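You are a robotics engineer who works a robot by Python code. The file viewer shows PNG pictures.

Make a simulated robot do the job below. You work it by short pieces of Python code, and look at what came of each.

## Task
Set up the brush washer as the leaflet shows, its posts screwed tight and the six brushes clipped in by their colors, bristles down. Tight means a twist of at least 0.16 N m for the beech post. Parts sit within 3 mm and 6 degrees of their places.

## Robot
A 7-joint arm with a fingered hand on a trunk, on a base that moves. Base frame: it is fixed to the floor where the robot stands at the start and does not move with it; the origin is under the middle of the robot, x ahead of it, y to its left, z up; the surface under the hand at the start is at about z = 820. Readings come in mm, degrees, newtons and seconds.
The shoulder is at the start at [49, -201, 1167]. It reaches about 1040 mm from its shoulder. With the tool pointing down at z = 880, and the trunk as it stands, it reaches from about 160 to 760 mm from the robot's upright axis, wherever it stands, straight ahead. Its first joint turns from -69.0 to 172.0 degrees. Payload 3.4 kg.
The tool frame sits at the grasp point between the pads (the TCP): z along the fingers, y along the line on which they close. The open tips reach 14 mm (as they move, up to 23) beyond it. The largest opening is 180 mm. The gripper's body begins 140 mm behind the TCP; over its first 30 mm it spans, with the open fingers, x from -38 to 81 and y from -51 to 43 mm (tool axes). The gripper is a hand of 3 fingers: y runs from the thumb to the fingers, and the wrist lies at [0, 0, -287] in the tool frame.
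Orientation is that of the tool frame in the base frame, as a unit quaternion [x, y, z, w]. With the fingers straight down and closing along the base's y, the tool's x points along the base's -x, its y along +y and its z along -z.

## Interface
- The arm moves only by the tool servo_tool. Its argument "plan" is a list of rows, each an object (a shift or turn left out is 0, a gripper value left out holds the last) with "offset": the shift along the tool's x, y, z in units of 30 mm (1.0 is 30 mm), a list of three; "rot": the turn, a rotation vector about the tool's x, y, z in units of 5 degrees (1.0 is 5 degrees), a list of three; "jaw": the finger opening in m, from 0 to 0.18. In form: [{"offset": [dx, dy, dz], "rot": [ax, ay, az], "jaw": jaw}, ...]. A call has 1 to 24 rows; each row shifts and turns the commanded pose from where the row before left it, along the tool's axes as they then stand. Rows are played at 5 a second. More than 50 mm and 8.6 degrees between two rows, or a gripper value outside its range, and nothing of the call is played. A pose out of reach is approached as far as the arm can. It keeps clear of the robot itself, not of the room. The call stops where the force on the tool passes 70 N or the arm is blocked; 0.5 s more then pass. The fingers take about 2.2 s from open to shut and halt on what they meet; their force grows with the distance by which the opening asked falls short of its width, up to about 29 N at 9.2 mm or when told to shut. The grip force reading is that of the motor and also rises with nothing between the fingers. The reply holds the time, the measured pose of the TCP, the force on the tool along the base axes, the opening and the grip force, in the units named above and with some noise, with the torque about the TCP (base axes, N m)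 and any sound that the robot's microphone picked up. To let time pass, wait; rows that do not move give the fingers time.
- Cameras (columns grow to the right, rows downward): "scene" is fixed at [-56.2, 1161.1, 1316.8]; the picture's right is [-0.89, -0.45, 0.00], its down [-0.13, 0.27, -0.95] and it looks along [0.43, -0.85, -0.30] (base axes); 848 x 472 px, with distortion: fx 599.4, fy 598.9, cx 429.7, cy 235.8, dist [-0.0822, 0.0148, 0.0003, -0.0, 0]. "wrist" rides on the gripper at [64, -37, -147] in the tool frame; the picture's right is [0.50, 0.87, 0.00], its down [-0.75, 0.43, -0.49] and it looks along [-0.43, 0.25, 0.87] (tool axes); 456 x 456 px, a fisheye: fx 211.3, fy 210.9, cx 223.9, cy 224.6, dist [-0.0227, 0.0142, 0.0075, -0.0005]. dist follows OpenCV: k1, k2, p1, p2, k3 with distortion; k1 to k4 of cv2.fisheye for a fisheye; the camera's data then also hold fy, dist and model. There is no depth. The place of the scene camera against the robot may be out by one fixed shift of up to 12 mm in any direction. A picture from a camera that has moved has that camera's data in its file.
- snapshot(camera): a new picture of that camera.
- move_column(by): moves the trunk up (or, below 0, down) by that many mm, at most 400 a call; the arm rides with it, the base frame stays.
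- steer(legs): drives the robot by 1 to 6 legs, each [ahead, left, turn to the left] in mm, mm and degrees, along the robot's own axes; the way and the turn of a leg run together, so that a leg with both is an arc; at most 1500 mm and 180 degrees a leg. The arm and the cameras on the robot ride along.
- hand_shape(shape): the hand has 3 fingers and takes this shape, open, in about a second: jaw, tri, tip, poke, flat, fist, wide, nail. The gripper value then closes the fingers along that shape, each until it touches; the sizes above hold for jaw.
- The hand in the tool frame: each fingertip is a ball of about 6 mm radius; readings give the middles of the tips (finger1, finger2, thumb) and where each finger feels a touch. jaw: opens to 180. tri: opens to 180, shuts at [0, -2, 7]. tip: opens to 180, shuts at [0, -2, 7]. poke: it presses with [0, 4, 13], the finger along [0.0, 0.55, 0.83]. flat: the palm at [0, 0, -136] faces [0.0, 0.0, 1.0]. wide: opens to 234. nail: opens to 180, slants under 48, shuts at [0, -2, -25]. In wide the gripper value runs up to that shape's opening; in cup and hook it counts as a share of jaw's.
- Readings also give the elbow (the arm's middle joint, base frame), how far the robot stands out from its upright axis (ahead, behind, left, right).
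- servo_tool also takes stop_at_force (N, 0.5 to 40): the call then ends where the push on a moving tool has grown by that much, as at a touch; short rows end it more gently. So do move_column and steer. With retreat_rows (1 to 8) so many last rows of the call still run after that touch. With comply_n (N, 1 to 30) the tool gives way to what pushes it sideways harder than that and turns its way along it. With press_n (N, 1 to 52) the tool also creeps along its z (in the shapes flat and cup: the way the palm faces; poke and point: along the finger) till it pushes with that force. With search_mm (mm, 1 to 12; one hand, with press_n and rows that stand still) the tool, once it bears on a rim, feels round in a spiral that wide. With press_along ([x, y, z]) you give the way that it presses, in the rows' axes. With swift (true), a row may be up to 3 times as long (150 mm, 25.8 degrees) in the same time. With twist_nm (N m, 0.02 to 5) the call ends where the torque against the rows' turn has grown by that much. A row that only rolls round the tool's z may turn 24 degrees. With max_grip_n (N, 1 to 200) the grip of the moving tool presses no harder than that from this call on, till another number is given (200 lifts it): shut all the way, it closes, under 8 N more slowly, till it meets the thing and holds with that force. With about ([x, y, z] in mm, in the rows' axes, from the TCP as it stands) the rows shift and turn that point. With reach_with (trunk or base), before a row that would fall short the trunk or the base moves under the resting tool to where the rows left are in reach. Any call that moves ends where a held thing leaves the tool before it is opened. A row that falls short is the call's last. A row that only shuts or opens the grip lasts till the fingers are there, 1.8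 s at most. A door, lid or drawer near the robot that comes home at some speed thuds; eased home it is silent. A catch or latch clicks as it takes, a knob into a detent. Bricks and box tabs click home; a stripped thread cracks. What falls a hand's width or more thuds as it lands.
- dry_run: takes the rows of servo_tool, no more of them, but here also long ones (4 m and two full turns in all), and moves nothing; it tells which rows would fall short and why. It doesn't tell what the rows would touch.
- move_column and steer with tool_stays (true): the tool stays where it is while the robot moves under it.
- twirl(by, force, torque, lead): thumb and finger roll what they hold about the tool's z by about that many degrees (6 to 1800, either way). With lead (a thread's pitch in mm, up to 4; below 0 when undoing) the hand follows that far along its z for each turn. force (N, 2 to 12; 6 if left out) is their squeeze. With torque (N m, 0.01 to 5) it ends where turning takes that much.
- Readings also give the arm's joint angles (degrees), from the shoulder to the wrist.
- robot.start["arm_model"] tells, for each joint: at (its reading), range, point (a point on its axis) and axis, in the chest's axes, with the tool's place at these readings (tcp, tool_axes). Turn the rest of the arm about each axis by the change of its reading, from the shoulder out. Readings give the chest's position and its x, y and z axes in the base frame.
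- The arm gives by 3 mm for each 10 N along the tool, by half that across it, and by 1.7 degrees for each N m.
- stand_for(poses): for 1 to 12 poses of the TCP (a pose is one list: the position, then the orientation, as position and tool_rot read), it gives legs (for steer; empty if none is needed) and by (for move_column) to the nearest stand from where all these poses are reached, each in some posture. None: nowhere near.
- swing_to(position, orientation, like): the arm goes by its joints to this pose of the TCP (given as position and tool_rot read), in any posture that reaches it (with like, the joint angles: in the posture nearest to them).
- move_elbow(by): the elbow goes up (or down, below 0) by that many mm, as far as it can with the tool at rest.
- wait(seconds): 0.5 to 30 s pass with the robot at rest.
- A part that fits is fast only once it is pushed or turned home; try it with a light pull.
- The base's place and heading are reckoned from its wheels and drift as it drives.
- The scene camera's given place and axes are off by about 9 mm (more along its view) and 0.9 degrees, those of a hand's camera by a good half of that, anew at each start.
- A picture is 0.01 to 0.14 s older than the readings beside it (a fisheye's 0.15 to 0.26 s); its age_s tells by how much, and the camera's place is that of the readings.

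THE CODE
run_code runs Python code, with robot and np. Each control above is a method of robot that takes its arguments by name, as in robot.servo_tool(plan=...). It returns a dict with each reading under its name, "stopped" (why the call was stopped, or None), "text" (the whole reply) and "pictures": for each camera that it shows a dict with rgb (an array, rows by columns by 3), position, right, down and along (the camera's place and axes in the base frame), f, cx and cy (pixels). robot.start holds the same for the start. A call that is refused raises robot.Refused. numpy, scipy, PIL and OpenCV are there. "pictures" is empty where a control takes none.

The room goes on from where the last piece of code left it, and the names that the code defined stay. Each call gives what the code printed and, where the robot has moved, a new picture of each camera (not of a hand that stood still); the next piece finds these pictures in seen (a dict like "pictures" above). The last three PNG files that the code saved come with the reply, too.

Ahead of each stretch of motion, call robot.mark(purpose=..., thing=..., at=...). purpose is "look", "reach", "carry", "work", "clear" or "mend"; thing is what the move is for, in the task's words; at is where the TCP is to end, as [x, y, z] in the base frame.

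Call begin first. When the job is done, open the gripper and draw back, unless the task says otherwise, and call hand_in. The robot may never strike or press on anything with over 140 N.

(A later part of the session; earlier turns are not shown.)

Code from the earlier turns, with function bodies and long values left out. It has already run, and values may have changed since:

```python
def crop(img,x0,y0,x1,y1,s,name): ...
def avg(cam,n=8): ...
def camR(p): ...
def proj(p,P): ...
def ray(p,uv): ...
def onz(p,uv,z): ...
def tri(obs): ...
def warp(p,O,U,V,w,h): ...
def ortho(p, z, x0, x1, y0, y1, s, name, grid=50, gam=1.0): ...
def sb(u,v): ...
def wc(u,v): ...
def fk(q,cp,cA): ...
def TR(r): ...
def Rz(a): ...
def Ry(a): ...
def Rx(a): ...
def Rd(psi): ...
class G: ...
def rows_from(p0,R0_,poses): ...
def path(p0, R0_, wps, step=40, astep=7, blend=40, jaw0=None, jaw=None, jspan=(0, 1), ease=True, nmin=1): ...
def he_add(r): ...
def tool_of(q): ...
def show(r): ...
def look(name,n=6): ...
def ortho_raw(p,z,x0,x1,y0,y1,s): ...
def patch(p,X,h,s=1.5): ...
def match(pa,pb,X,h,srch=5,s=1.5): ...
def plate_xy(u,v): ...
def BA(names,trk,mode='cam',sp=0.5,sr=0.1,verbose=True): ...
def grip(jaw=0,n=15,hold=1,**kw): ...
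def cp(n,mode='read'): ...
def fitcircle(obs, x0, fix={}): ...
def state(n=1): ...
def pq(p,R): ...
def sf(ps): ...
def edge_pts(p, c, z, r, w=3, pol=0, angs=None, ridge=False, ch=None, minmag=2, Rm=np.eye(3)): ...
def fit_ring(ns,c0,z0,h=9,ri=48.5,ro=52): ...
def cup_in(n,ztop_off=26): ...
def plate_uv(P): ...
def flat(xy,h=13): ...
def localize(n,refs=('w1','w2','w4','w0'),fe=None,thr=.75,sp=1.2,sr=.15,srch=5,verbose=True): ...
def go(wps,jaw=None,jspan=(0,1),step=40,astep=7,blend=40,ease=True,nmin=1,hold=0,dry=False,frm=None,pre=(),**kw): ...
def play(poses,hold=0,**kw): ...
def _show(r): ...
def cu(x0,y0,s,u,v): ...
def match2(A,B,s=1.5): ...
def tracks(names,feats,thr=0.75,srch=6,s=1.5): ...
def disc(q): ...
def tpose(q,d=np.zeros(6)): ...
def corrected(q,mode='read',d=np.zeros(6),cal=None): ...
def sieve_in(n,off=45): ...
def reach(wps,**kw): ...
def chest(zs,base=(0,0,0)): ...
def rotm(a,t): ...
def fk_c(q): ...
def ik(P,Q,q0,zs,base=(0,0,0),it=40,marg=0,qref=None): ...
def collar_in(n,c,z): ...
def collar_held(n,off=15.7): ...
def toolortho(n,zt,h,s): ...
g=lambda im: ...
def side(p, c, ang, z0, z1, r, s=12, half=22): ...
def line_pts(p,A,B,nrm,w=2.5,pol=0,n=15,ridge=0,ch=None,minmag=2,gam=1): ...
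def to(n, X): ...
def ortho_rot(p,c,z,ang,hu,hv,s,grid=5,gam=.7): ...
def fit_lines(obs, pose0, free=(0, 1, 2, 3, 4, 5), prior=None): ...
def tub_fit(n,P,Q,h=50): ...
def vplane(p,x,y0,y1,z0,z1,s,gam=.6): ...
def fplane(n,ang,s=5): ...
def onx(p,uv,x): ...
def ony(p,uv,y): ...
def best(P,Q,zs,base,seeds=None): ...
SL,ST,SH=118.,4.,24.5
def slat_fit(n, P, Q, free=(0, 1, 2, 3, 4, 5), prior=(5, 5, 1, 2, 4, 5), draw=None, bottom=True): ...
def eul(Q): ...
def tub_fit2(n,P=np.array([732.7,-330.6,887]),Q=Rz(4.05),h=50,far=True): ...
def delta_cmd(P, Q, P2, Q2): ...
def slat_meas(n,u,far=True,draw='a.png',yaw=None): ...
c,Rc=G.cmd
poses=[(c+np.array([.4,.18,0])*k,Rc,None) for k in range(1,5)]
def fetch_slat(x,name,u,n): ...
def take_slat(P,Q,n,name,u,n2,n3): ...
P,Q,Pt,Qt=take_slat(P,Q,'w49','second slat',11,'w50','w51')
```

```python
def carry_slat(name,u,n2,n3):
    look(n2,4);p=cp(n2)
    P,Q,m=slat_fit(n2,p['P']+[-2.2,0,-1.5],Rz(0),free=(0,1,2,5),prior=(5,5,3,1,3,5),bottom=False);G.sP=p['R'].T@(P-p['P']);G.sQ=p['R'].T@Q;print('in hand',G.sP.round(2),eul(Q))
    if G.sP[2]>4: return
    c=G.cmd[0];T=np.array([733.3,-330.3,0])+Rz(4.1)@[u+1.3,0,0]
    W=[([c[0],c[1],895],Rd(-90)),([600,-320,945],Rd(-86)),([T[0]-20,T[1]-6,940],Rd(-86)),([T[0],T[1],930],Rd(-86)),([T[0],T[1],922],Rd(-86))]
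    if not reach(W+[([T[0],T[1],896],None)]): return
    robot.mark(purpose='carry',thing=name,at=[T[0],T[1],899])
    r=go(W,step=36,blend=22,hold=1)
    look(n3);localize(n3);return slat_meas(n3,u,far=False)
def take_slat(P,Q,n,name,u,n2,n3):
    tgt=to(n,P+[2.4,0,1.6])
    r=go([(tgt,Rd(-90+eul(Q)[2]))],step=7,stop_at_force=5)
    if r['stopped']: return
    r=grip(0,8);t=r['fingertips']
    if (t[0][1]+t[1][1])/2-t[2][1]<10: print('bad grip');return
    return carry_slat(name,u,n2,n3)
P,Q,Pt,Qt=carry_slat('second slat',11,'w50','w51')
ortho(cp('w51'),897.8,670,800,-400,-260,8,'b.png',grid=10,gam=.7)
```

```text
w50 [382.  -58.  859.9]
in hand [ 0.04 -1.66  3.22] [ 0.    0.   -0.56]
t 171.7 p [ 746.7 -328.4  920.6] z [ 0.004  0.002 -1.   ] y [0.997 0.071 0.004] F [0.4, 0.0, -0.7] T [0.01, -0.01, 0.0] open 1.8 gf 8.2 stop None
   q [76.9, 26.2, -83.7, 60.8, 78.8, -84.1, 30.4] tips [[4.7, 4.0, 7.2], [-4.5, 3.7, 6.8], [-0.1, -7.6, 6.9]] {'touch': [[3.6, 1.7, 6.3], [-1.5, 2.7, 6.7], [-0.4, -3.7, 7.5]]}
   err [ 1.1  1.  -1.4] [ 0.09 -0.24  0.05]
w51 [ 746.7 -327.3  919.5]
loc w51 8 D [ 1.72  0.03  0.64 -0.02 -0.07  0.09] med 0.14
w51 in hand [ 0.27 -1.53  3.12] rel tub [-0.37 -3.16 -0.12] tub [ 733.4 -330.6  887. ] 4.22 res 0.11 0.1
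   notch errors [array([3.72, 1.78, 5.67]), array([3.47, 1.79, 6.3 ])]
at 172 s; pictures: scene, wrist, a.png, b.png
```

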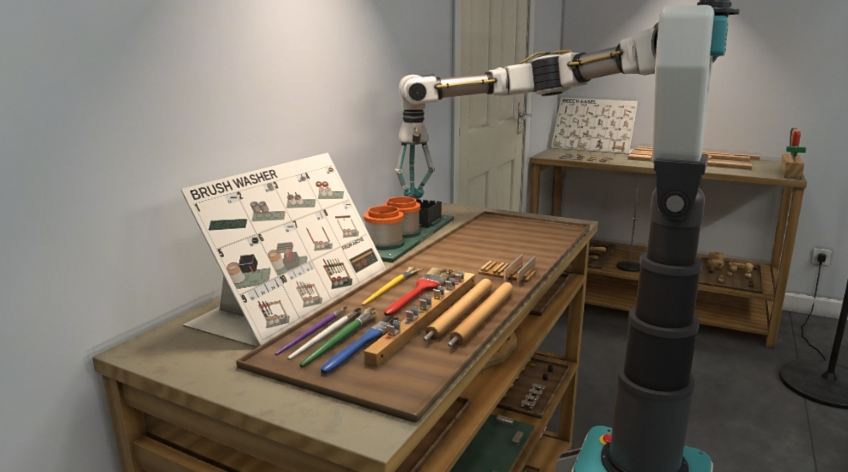

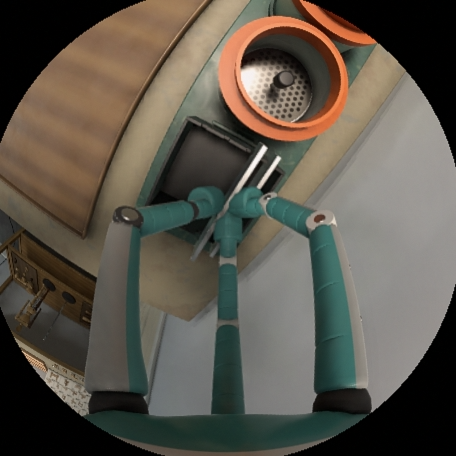

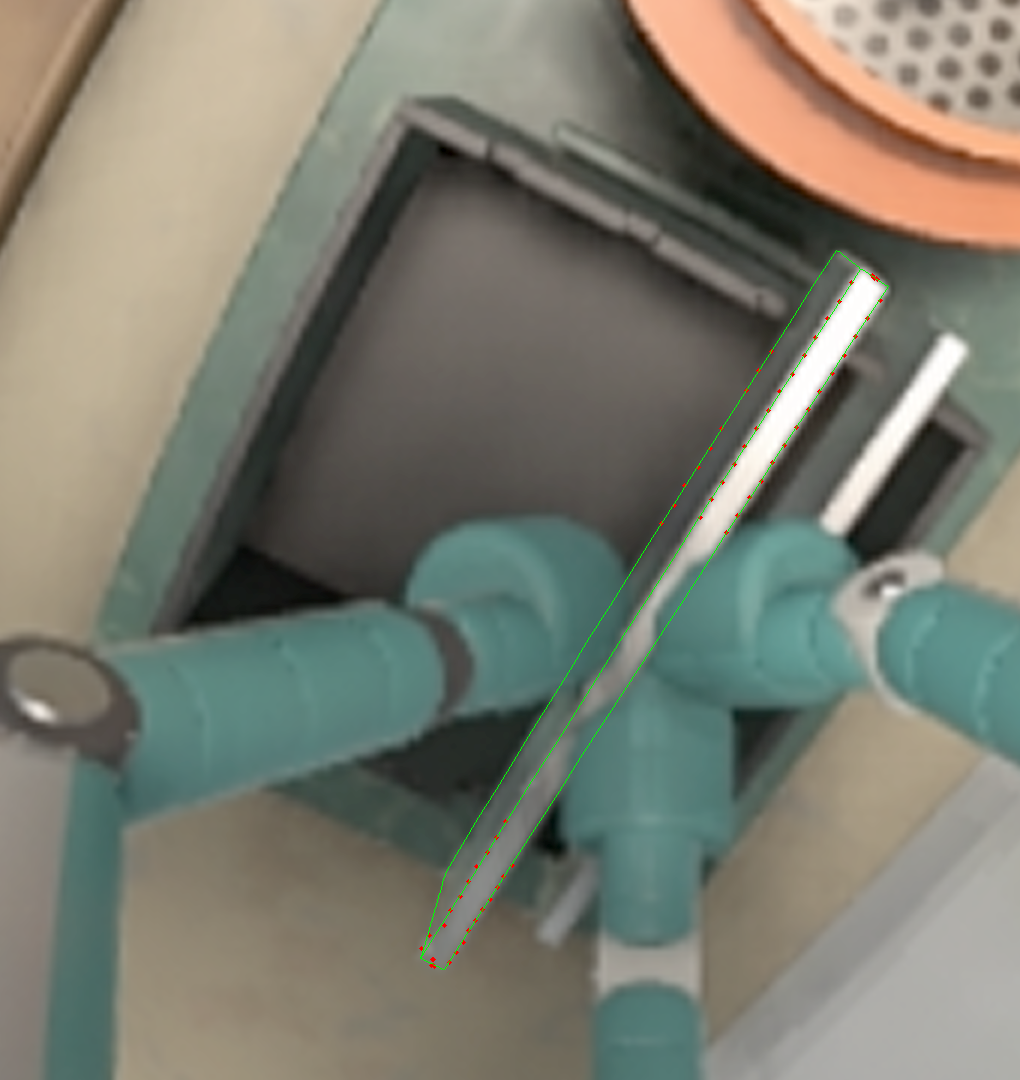

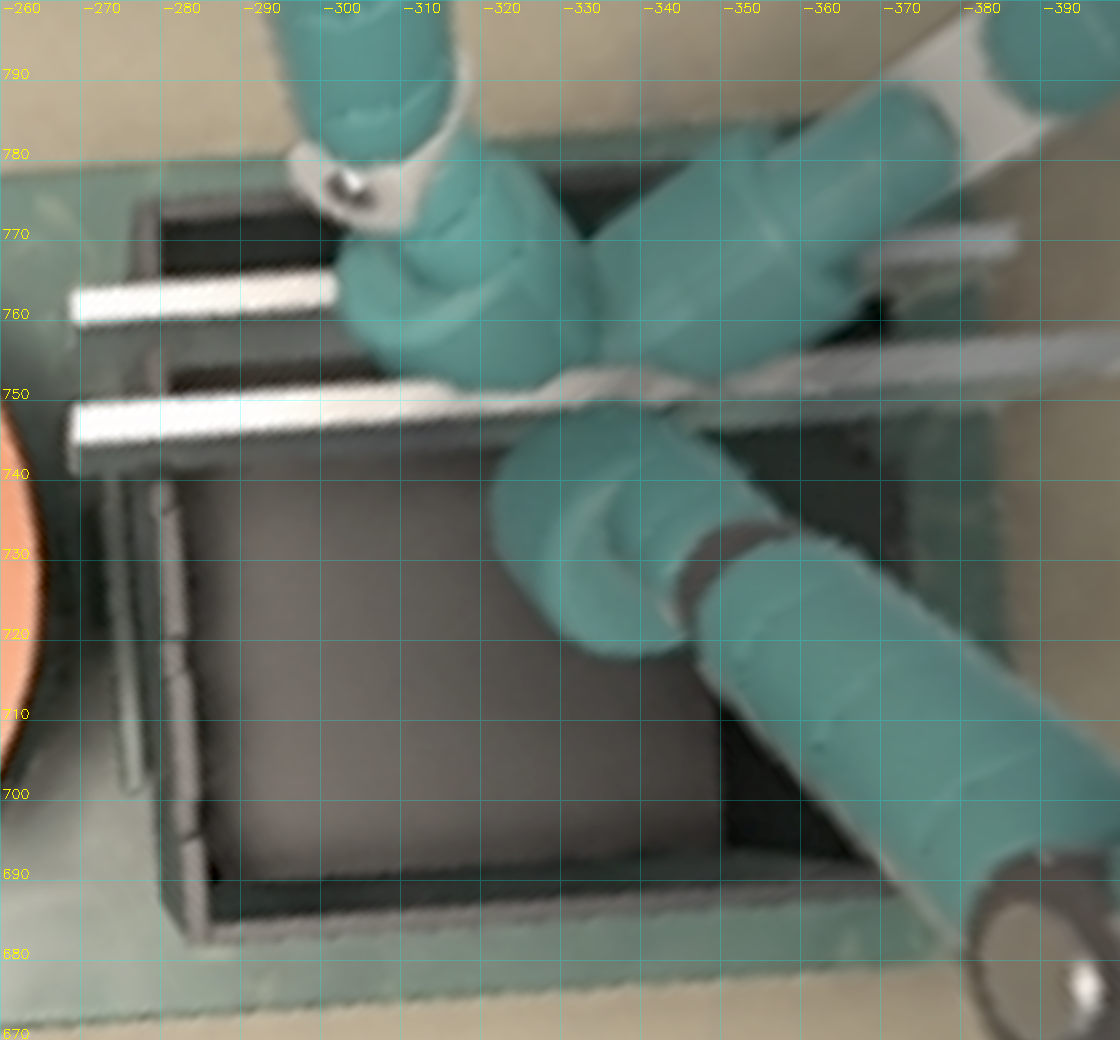

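```python
def set_slat(P,Q,Pt,Qt,u,n1,n2):
    t,Rt=delta_cmd(P,Q,Pt+Qt@[u+.3,-.15,SH+2.5],Qt)
    r=go([(t,Rt)],step=2.5,astep=1.5,ease=False,hold=1)
    look(n1,4);localize(n1);P,Q,Pt,Qt=slat_meas(n1,u,far=False)
    t1,Rt=delta_cmd(P,Q,Pt+Qt@[u+.3,-.15,SH+1],Qt);t2=t1-[0,0,17]
    r=go([(t1,Rt),(t2,Rt)],step=3,blend=0,ease=False,stop_at_force=3)
    look(n2,4);localize(n2);return slat_meas(n2,u,far=False)
P,Q,Pt,Qt=set_slat(P,Q,Pt,Qt,11,'w52','w53')
```

```text
t 172.7 p [ 744.5 -329.6  917.1] z [-0.055  0.002 -0.998] y [ 0.996  0.072 -0.055] F [0.2, 0.1, -0.6] T [-0.04, 0.0, 0.02] open 0.6 gf 8.3 stop None
   q [77.3, 22.5, -83.5, 53.0, 81.0, -86.6, 26.1] tips [[5.5, 4.5, 7.5], [-4.5, 3.7, 6.8], [-0.1, -7.6, 6.9]] {'touch': [[2.8, 2.0, 6.9], [-2.1, 2.5, 6.8], [-0.5, -3.5, 7.1]]}
   err [ 0.5  2.1 -1.4] [-0.01 -0.02  0.  ]
w52 [ 745.1 -330.5  917.7]
loc w52 5 D [ 2.33  0.61  0.35  0.   -0.08  0.16] med 0.22
w52 in hand [ 0.22 -1.29  3.03] rel tub [-0.84  0.33 -0.33] tub [ 733.6 -330.4  890.2] 4.48 res 0.02 0.09
   notch errors [array([ 0.8 , -0.32, -0.72]), array([ 0.25, -0.31,  0.71])]
t 175.0 p [ 744.4 -331.   902.4] z [-0.049  0.021 -0.999] y [ 0.995  0.083 -0.047] F [0.1, -0.5, 0.0] T [0.0, -0.01, 0.02] open 1.2 gf 7.9 stop stopped in row 7: the force on the tool changed by as much as was asked; the commanded pose now lies on the row's line, as far along as the tool got
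   q [76.1, 22.6, -83.0, 52.4, 80.8, -85.0, 24.7] tips [[5.5, 4.5, 7.5], [-4.0, 4.6, 6.5], [-0.1, -7.6, 6.9]] {'touch': [[2.6, 2.0, 7.3], [-1.9, 2.1, 6.6], [-0.1, -4.1, 6.8]]}
   err [0.8 0.9 0. ] [ 0.21 -0.12  0.21]
w53 [ 745.7 -330.1  902.5]
loc w53 7 D [ 0.98  0.69  0.12  0.01 -0.05  0.08] med 0.15
w53 in hand [-0.25 -1.04  3.33] rel tub [2.72 0.85 0.59] tub [ 733.2 -329.9  886.9] 4.3 res 0.1 0.1
   notch errors [array([-0.72, -0.04, -9.9 ]), array([  0.21,   0.08, -14.5 ])]
at 175 s; pictures: scene, wrist, a.png
```

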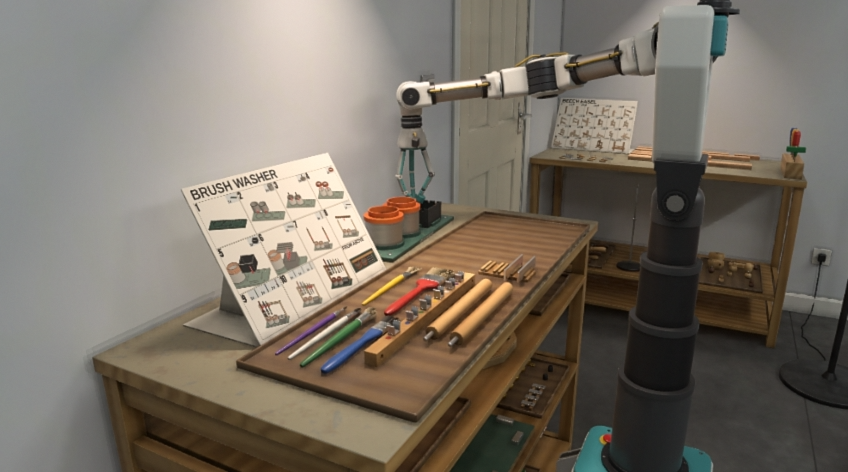

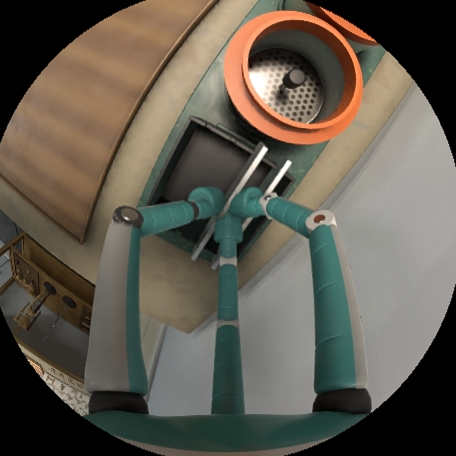

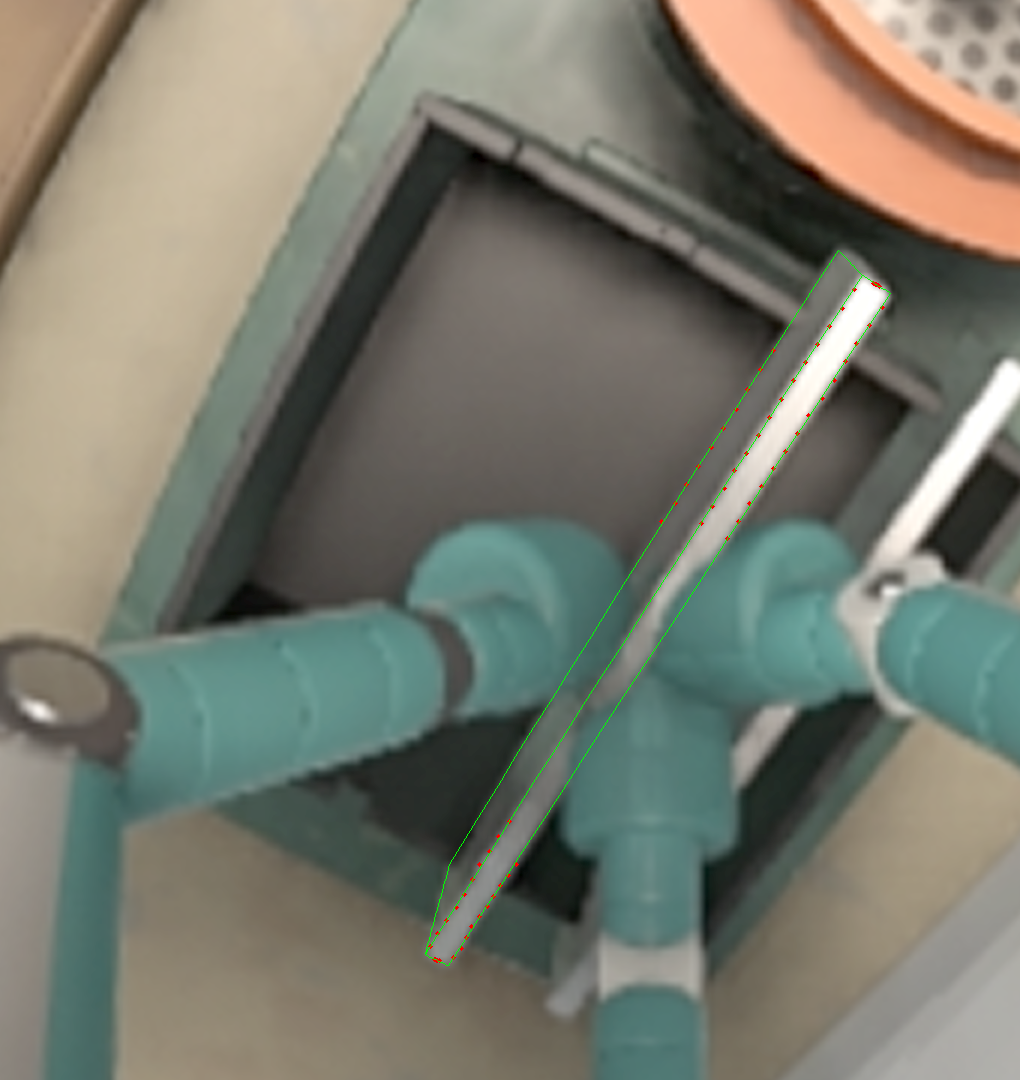

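```python
c,Rc=G.cmd
poses=[(c+np.array([.35,.03,0])*k,Rc,None) for k in range(1,4)]
r=play(poses,hold=3,press_n=2.5)
look('w54');localize('w54');P,Q,Pt,Qt=slat_meas('w54',11,far=False)
ortho(cp('w54'),897.8,670,800,-400,-260,8,'b.png',grid=10,gam=.7)
```

```text
t 176.3 p [ 744.8 -330.8  902.1] z [-0.049  0.021 -0.999] y [ 0.995  0.083 -0.047] F [-0.4, -0.3, 2.5] T [0.0, 0.04, -0.01] open 1.2 gf 8.1 stop None
   q [76.0, 22.4, -82.9, 51.9, 80.8, -84.9, 24.5] tips [[3.5, 4.4, 6.6], [-4.5, 3.9, 7.3], [-0.1, -7.6, 6.9]] {'mean force': [-0.72, -0.83, 2.91], 'touch': [[3.0, 2.3, 6.8], [-1.8, 1.9, 6.4], [-0.9, -4.7, 7.0]]}
   err [0. 0. 0.] [0. 0. 0.]
w54 [ 746.2 -329.9  902.2]
loc w54 8 D [ 1.09  0.98  0.36  0.02 -0.06  0.08] med 0.18
w54 in hand [-0.18 -1.06  3.17] rel tub [2.41 2.28 0.27] tub [ 733.2 -329.5  887. ] 4.28 res 0.09 0.05
   notch errors [array([ -0.39,  -0.05, -10.07]), array([ -0.1 ,   0.04, -14.14])]
at 176 s; pictures: scene, wrist, a.png, b.png
```

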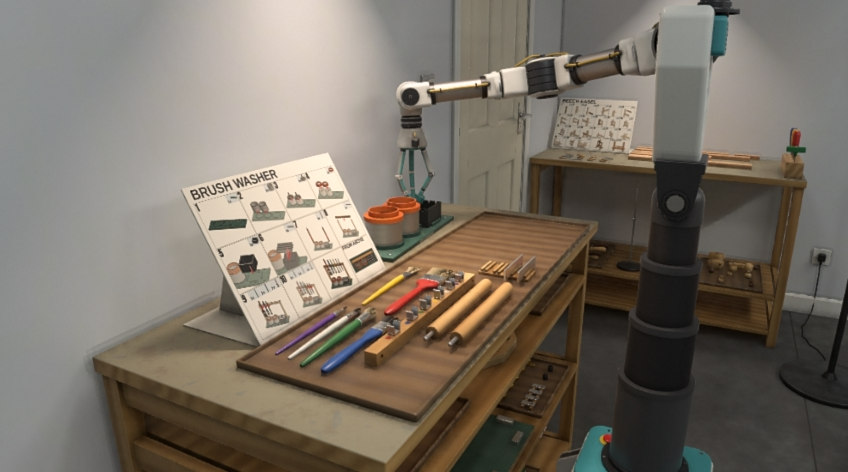

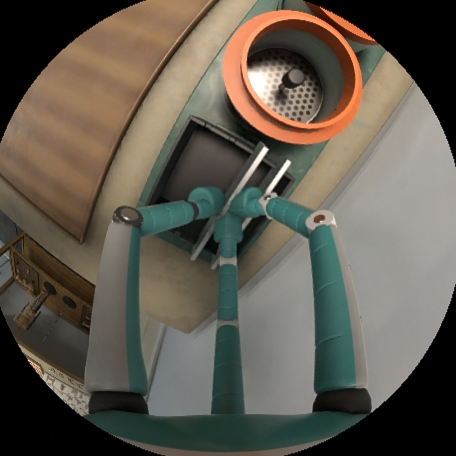

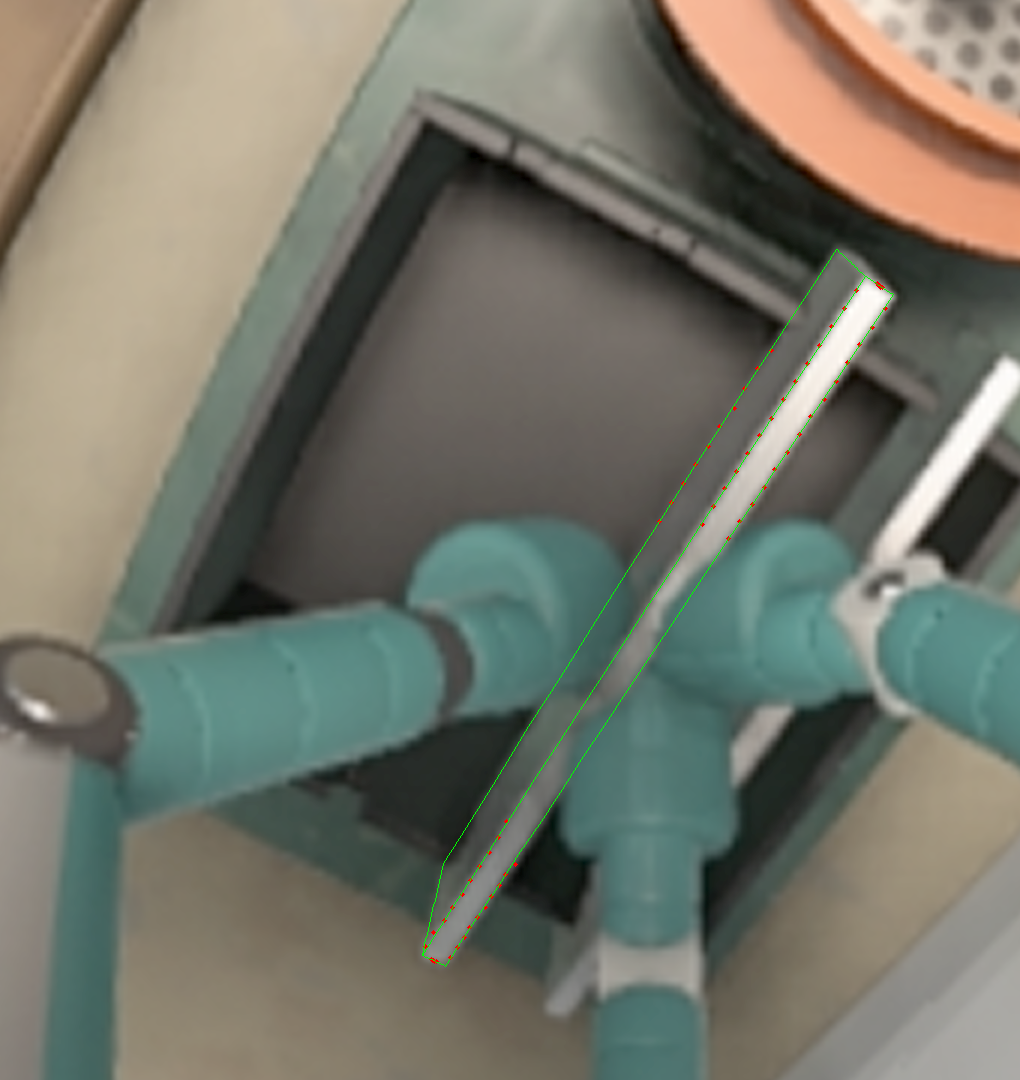

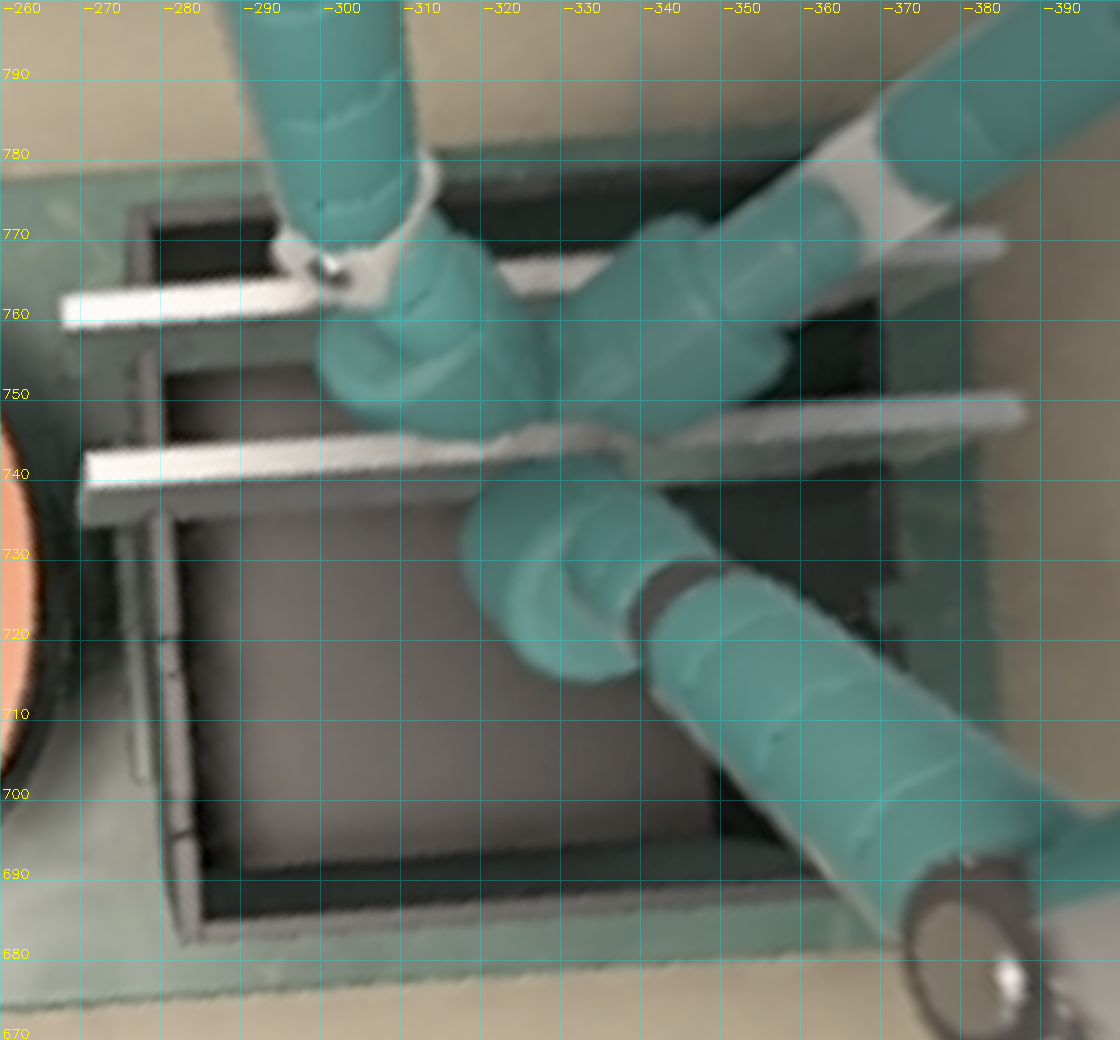

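```python
c,Rc=G.cmd
poses=[(c+np.array([.4,.1,0])*k,Rz(-.5*k)@Rc,None) for k in range(1,5)]
r=play(poses,hold=3,press_n=1.5)
look('w55');localize('w55');P,Q,Pt,Qt=slat_meas('w55',11,far=False)
ortho(cp('w55'),897.8,670,800,-400,-260,8,'b.png',grid=10,gam=.7)
```

```text
t 178.0 p [ 747.2 -329.7  900.8] z [-0.051  0.019 -0.999] y [ 0.998  0.044 -0.05 ] F [-2.9, -0.7, 0.7] T [0.03, 0.01, 0.03] open 0.8 gf 8.1 stop None
   q [75.9, 21.8, -82.8, 50.8, 80.6, -84.9, 26.0] tips [[4.8, 4.9, 7.2], [-4.5, 3.9, 7.3], [0.2, -7.4, 6.9]] {'mean force': [-1.65, -0.04, 0.4], 'touch': [[2.2, 2.7, 6.7], [-2.4, 1.7, 6.6], [0.0, -3.5, 7.4]]}
   err [0. 0. 0.] [0. 0. 0.]
w55 [ 747.9 -329.8  901.1]
loc w55 7 D [ 0.28  0.74 -0.04  0.01 -0.02  0.08] med 0.13
w55 in hand [ 0.2  -1.21  3.14] rel tub [ 0.22  3.43 -0.21] tub [ 733.5 -329.4  887. ] 4.07 res 0.1 0.07
   notch errors [array([  0.2 ,  -0.28, -13.49]), array([ -0.18,  -0.28, -13.86])]
at 178 s; pictures: scene, wrist, a.png, b.png
```

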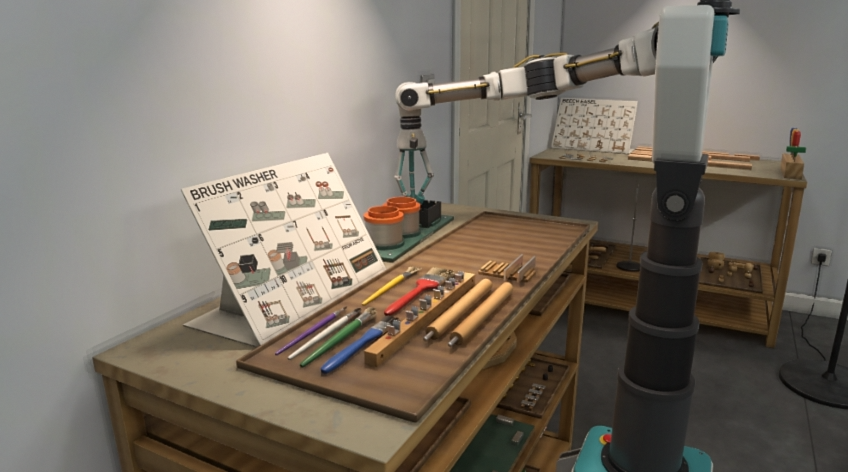

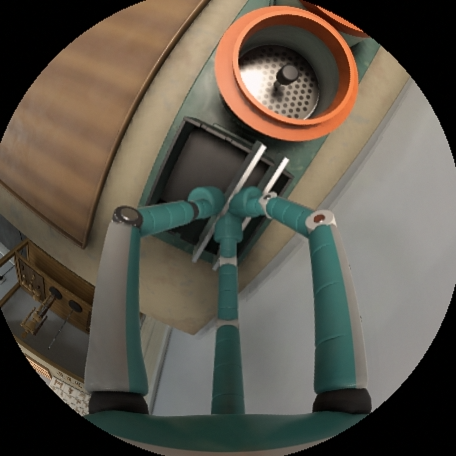

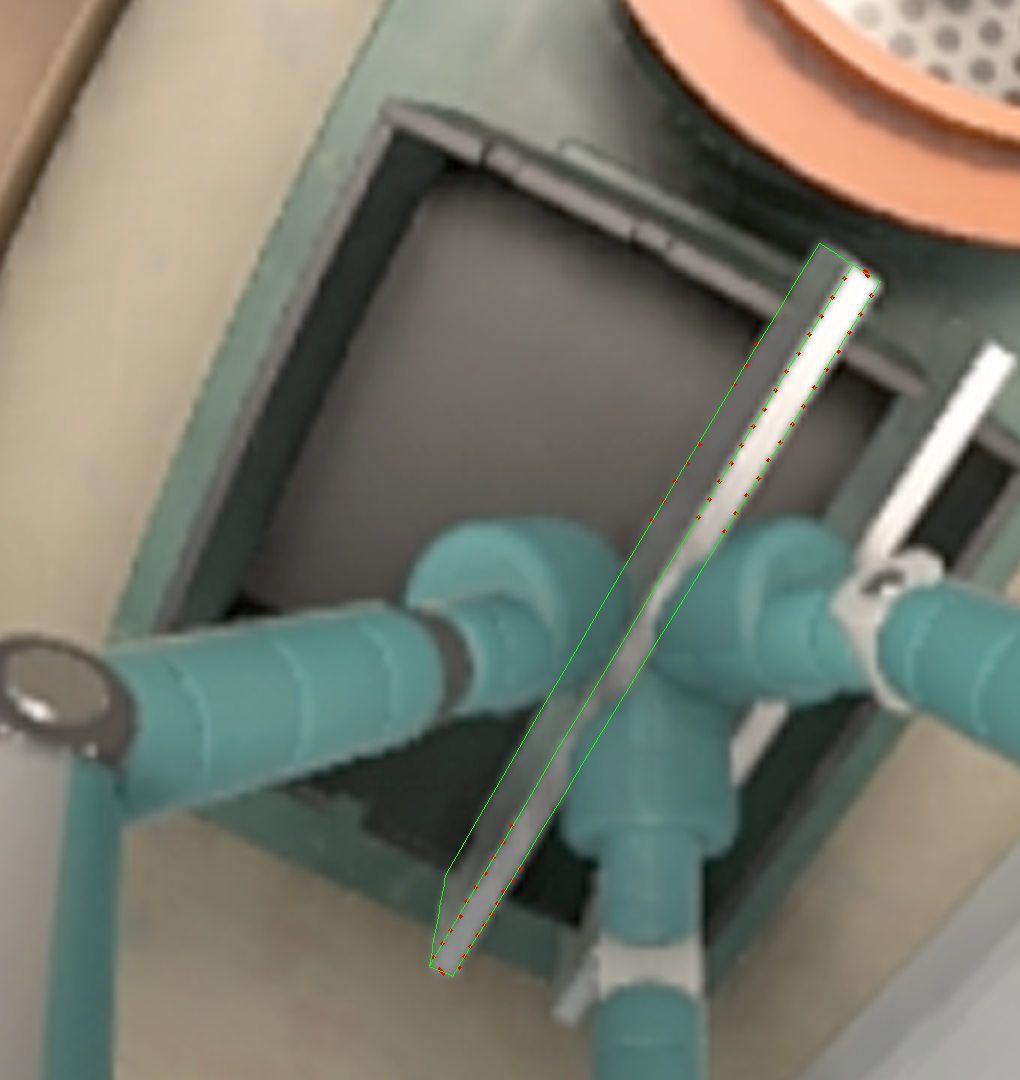

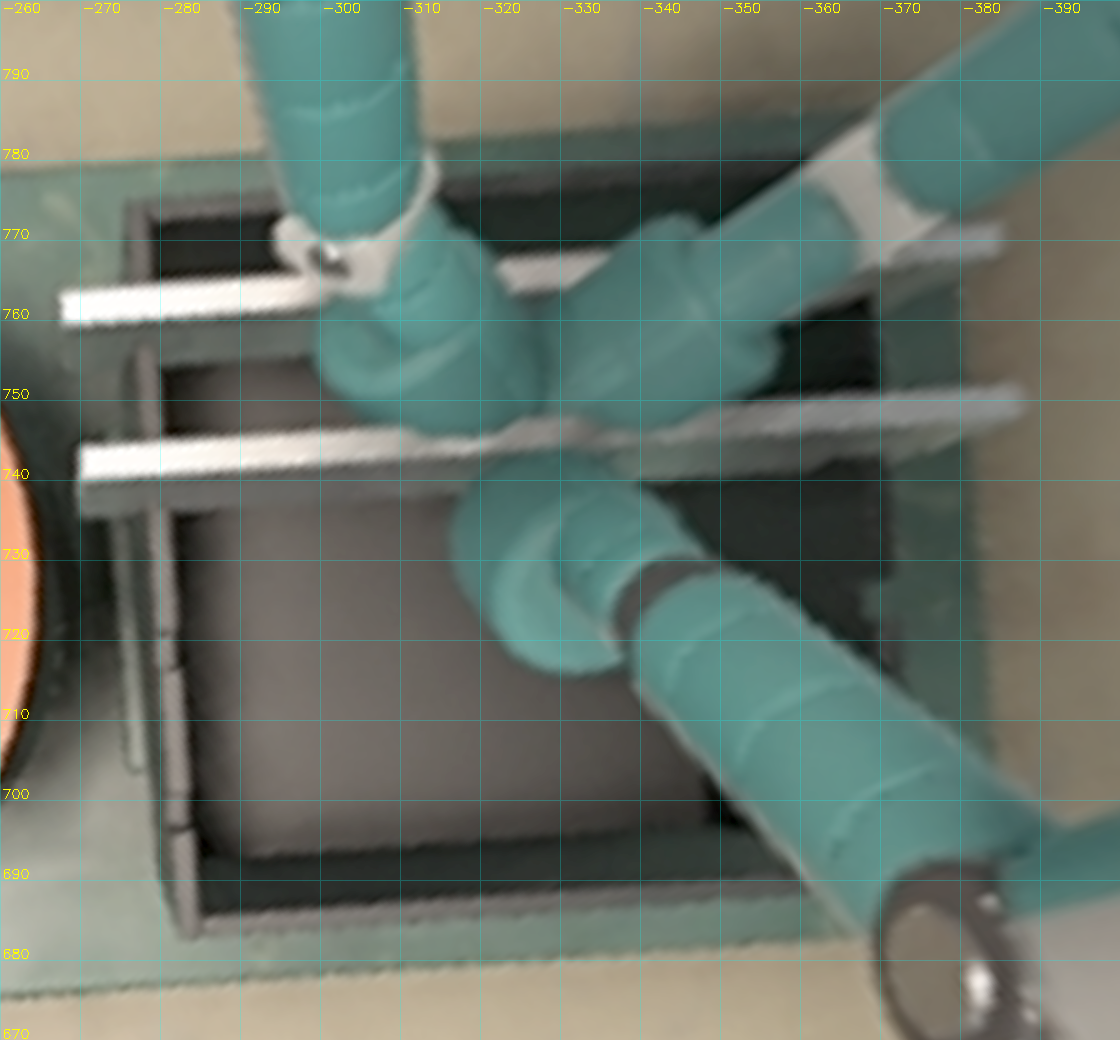

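```python
def fetch_slat(x,name,n):
    c,Rc=G.cmd
    W=[(c+[-3,0,28],Rd(-86)),([630,-320,945],Rd(-86)),([x+12,-72,905],Rd(-90)),([x,-59,878],Rd(-90.2))]
    if not reach(W+[([x,-58.5,859],None)]): return
    robot.mark(purpose='clear',thing='slat',at=[c[0],c[1],925])
    r=play([(c+[-1,0,0],Rc,.013)],hold=2)
    robot.mark(purpose='reach',thing=name,at=[x,-59,860])
    r=go(W,jaw=21,jspan=(.15,.5),blend=22,step=38)
    look(n,4);p=cp(n)
    P,Q,m=slat_fit(n,np.array([x-2,-58.5,857]),Rz(0),free=(0,1,2,5),prior=(5,5,2,1,3,2),draw='b.png',bottom=False)
    print('slat',P.round(1),eul(Q),round(m,2),'tool',p['P'].round(1))
    return P,Q,m
P,Q,m=fetch_slat(352,'third slat','w56')
if m<.2 and abs(P[0]-350)<3: P,Q,Pt,Qt=take_slat(P-[0,0,1],Q,'w56','third slat',-11,'w57','w58')
```

```text
t 179.1 p [ 747.7 -329.5  900.4] z [-0.05   0.02  -0.999] y [ 0.998  0.044 -0.049] F [1.4, -0.7, -0.3] T [0.01, 0.0, -0.01] open 11.1 gf 0.0 stop None
   q [75.9, 21.8, -82.8, 50.8, 80.6, -84.9, 26.1] tips [[10.5, 6.4, 6.7], [-9.7, 6.2, 7.1], [0.1, -12.5, 7.5]] {'mean force': [0.07, 0.26, 0.34]}
   err [ 1.5  0.2 -0.4] [ 0.08 -0.08 -0.  ]
t 183.4 p [350.8 -58.8 879. ] z [ 0.003 -0.    -1.   ] y [ 1.    -0.004  0.003] F [-0.6, 0.4, -0.6] T [-0.01, -0.05, 0.01] open 17.7 gf 0.0 stop None
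   q [61.0, 23.1, -94.5, 130.5, 58.8, -95.6, 107.2] tips [[13.8, 8.6, 8.3], [-13.8, 7.0, 8.3], [0.1, -16.0, 7.8]] {}
   err [-1.2  0.2  1. ] [-0.   -0.16 -0.04]
w56 [354.3 -59.4 880.6]
slat [350.  -59.1 856.7] [ 0.    0.   -0.19] 0.08 tool [352.1 -59.1 879.7]
t 184.9 p [353.  -57.9 856.8] z [ 0.003 -0.003 -1.   ] y [ 1.    -0.004  0.003] F [-0.9, -0.2, 0.5] T [0.0, 0.01, 0.01] open 17.7 gf 0.1 stop None
   q [59.3, 23.0, -96.3, 128.2, 55.9, -93.8, 105.9] tips [[13.8, 8.6, 8.3], [-13.8, 7.0, 8.3], [0.1, -16.0, 7.8]] {}
   err [0.7 1.1 1.2] [-0.16 -0.16 -0.05]
t 186.3 p [352.8 -57.9 856.7] z [ 0.001 -0.001 -1.   ] y [ 1.    -0.004  0.001] F [-0.4, 0.1, 0.7] T [-0.01, 0.0, 0.0] open 0.2 gf 8.1 stop None
   q [59.2, 23.1, -96.3, 128.2, 55.9, -93.8, 105.9] tips [[4.4, 5.0, 7.5], [-3.3, 5.3, 6.6], [0.0, -5.8, 7.7]] {'mean force': [-0.28, 0.15, 0.21], 'touch': [[2.8, 3.2, 7.0], [-3.7, 3.6, 6.6], [0.5, -3.4, 8.0]]}
w57 [353.2 -59.3 855.7]
in hand [-0.9  -1.49  1.15] [ 0.    0.   -2.74]
t 190.2 p [ 721.8 -330.4  922.1] z [-0.001  0.001 -1.   ] y [ 0.998  0.068 -0.001] F [0.1, -0.6, 0.6] T [0.02, 0.02, -0.01] open 0.2 gf 7.7 stop None
   q [75.1, 30.5, -82.0, 69.4, 77.4, -85.4, 34.5] tips [[4.4, 5.0, 7.5], [-3.3, 5.3, 6.6], [0.0, -5.8, 7.7]] {'touch': [[3.2, 3.0, 6.9], [-2.1, 2.8, 7.9], [0.3, -2.8, 8.2]]}
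   err [-1.8  0.6  0.1] [ 0.08  0.08 -0.11]
w58 [ 724.1 -329.2  920.5]
loc w58 7 D [-0.21  0.08  1.96 -0.01 -0.07  0.05] med 0.2
w58 in hand [-0.52 -2.04  1.02] rel tub [-0.6  -4.87 -3.29] tub [ 733.2 -329.2  887.1] 4.77 res 0.32 0.11
   notch errors [array([ 2.98, -0.61, 10.11]), array([-2.68, -0.44, 11.12])]
at 190 s; pictures: scene, wrist, b.png, a.png
```

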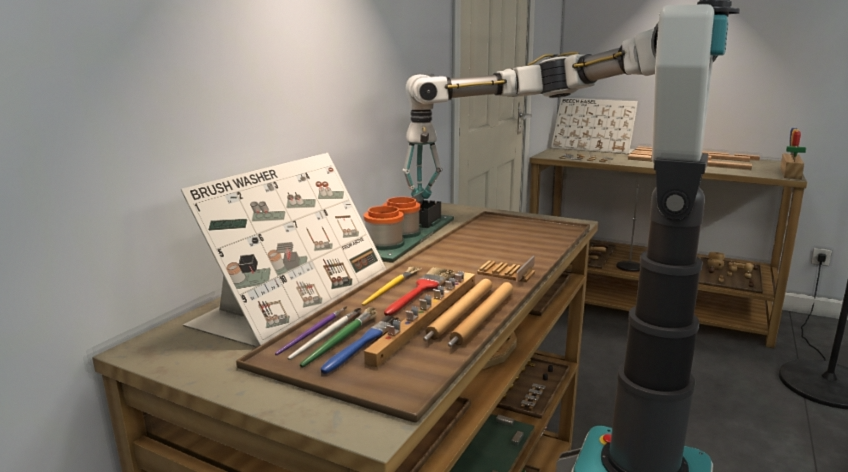

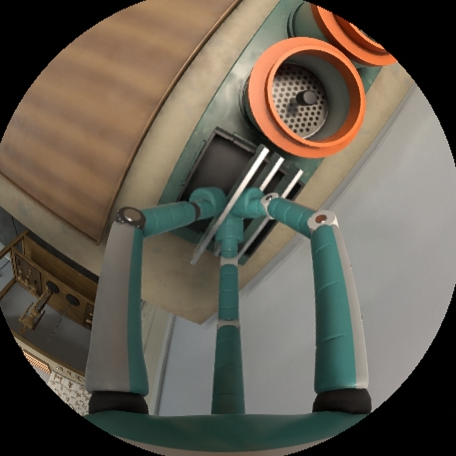

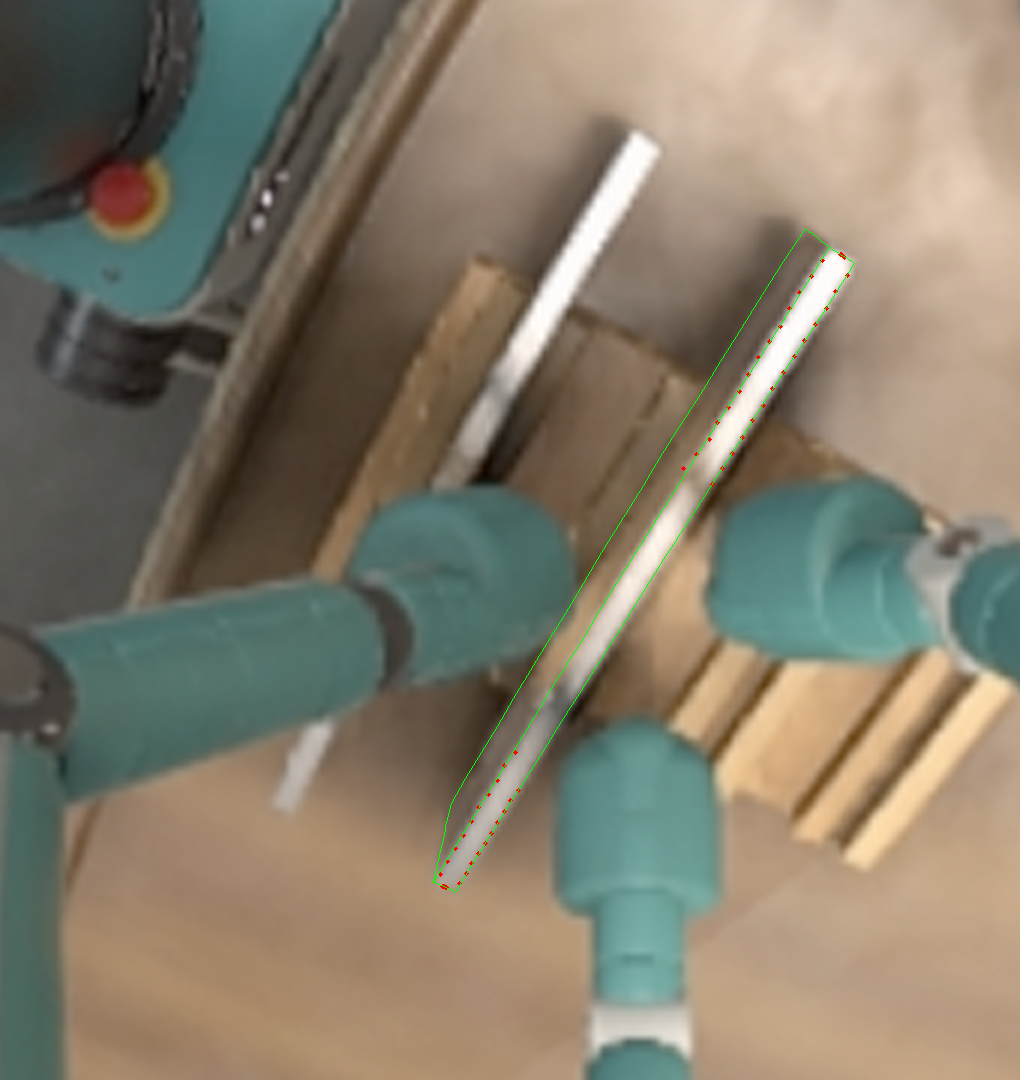

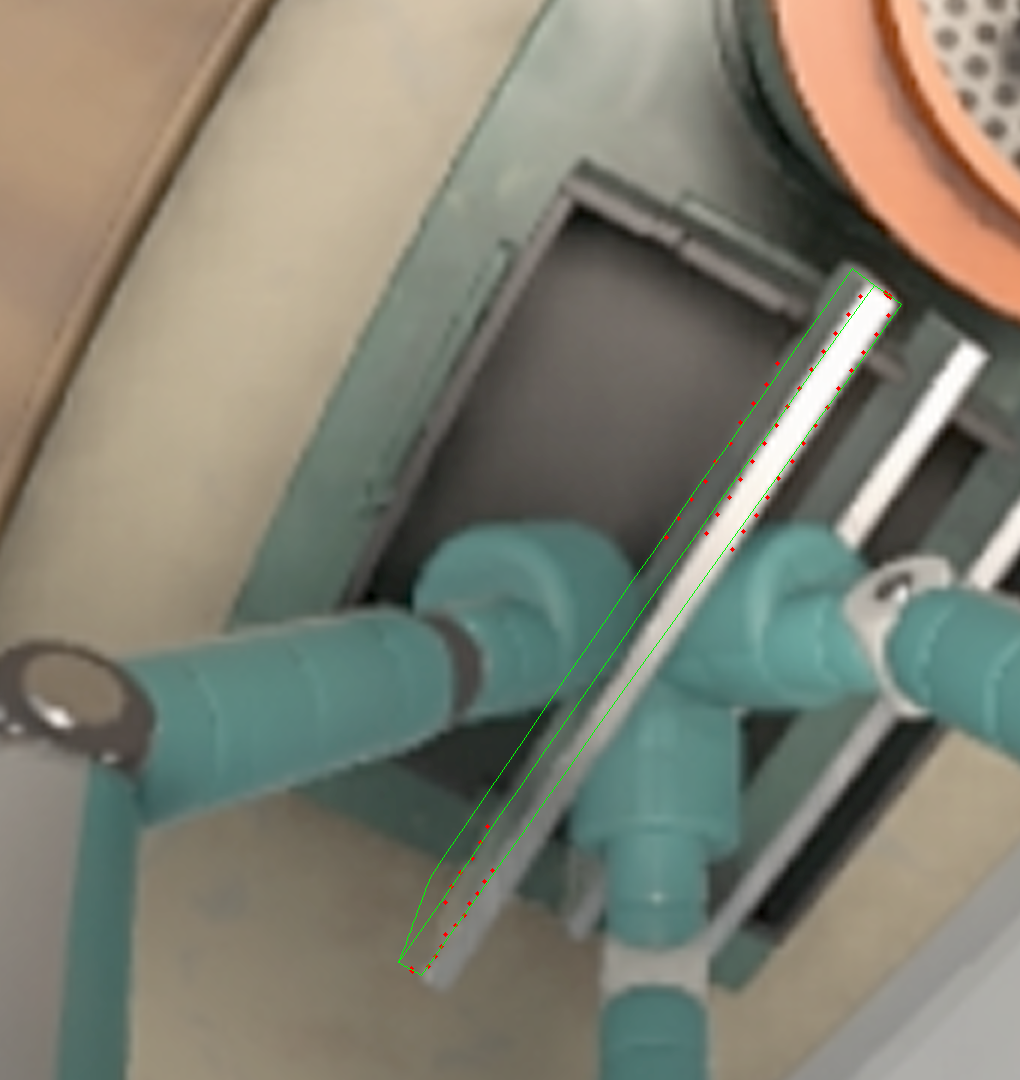

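```python
def reinit(n,z=None):
    t=G.pics[n]['tips'];y=((t[0][1]+t[1][1])/2+t[2][1])/2
    G.sP=np.array([0,y+.3,G.sP[2] if z is None else z]);G.sQ=Rd(-90).T@Rz(0)
def tub_fit2(n,P=np.array([733.3,-329.8,887]),Q=Rz(4.15),h=50,far=True):
    p=cp(n);P0,Q0=P,Q
    for w in(2.2,1.2):
        obs=[]
        L=[([-h+3,-10,0],[-h+3,44,0],[-1,0,0],1),([-44,h-3,0],[-37,h-3,0],[0,1,0],1),([-29,h-3,0],[-17,h-3,0],[0,1,0],1),([-3,h-3,0],[4,h-3,0],[0,1,0],1),([17,h-3,0],[24,h-3,0],[0,1,0],1)]
        for A,B,nr,pol in L:
            e=line_pts(p,P+Q@A,P+Q@B,Q@nr,w,pol,n=25 if nr[0] else 8,minmag=4,gam=.6);obs.append((p,e,A,B))
        P,Q,m=fit_lines(obs,(P0,Q0),(0,1,2,5),(5,5,.3,1,1,.15))
    return P,Q,m
reinit('w57');p=cp('w57')
P,Q,m=slat_fit('w57',p['P']+p['R']@G.sP,Rz(0),free=(0,1,2,5),prior=(5,5,3,1,3,5),bottom=False,draw='b.png');z=(p['R'].T@(P-p['P']));print(z,eul(Q),m)
reinit('w58',z[2]);P,Q,Pt,Qt=slat_meas('w58',-11)
print(tub_fit2('w55')[0],tub_fit2('w54')[0],tub_fit2('w51')[0])
```

```text
[-0.81781835 -0.24617417 -0.56348924] [ 0.    0.   -0.42] 0.12101536756261386
w58 in hand [-0.45 -0.53 -0.59] rel tub [-0.49 -3.12 -0.3 ] tub [ 733.2 -329.5  887. ] 4.35 res 0.12 0.14
   notch errors [array([ 1.21, -0.16, 11.88]), array([ 0.65, -0.16, 12.71])]
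[ 733.57410052 -329.35931793  886.99966196] [ 733.20341592 -329.47511982  886.99996543] [ 733.47390845 -330.60836394  887.0002303 ]
at 190 s; pictures: b.png, a.png
```

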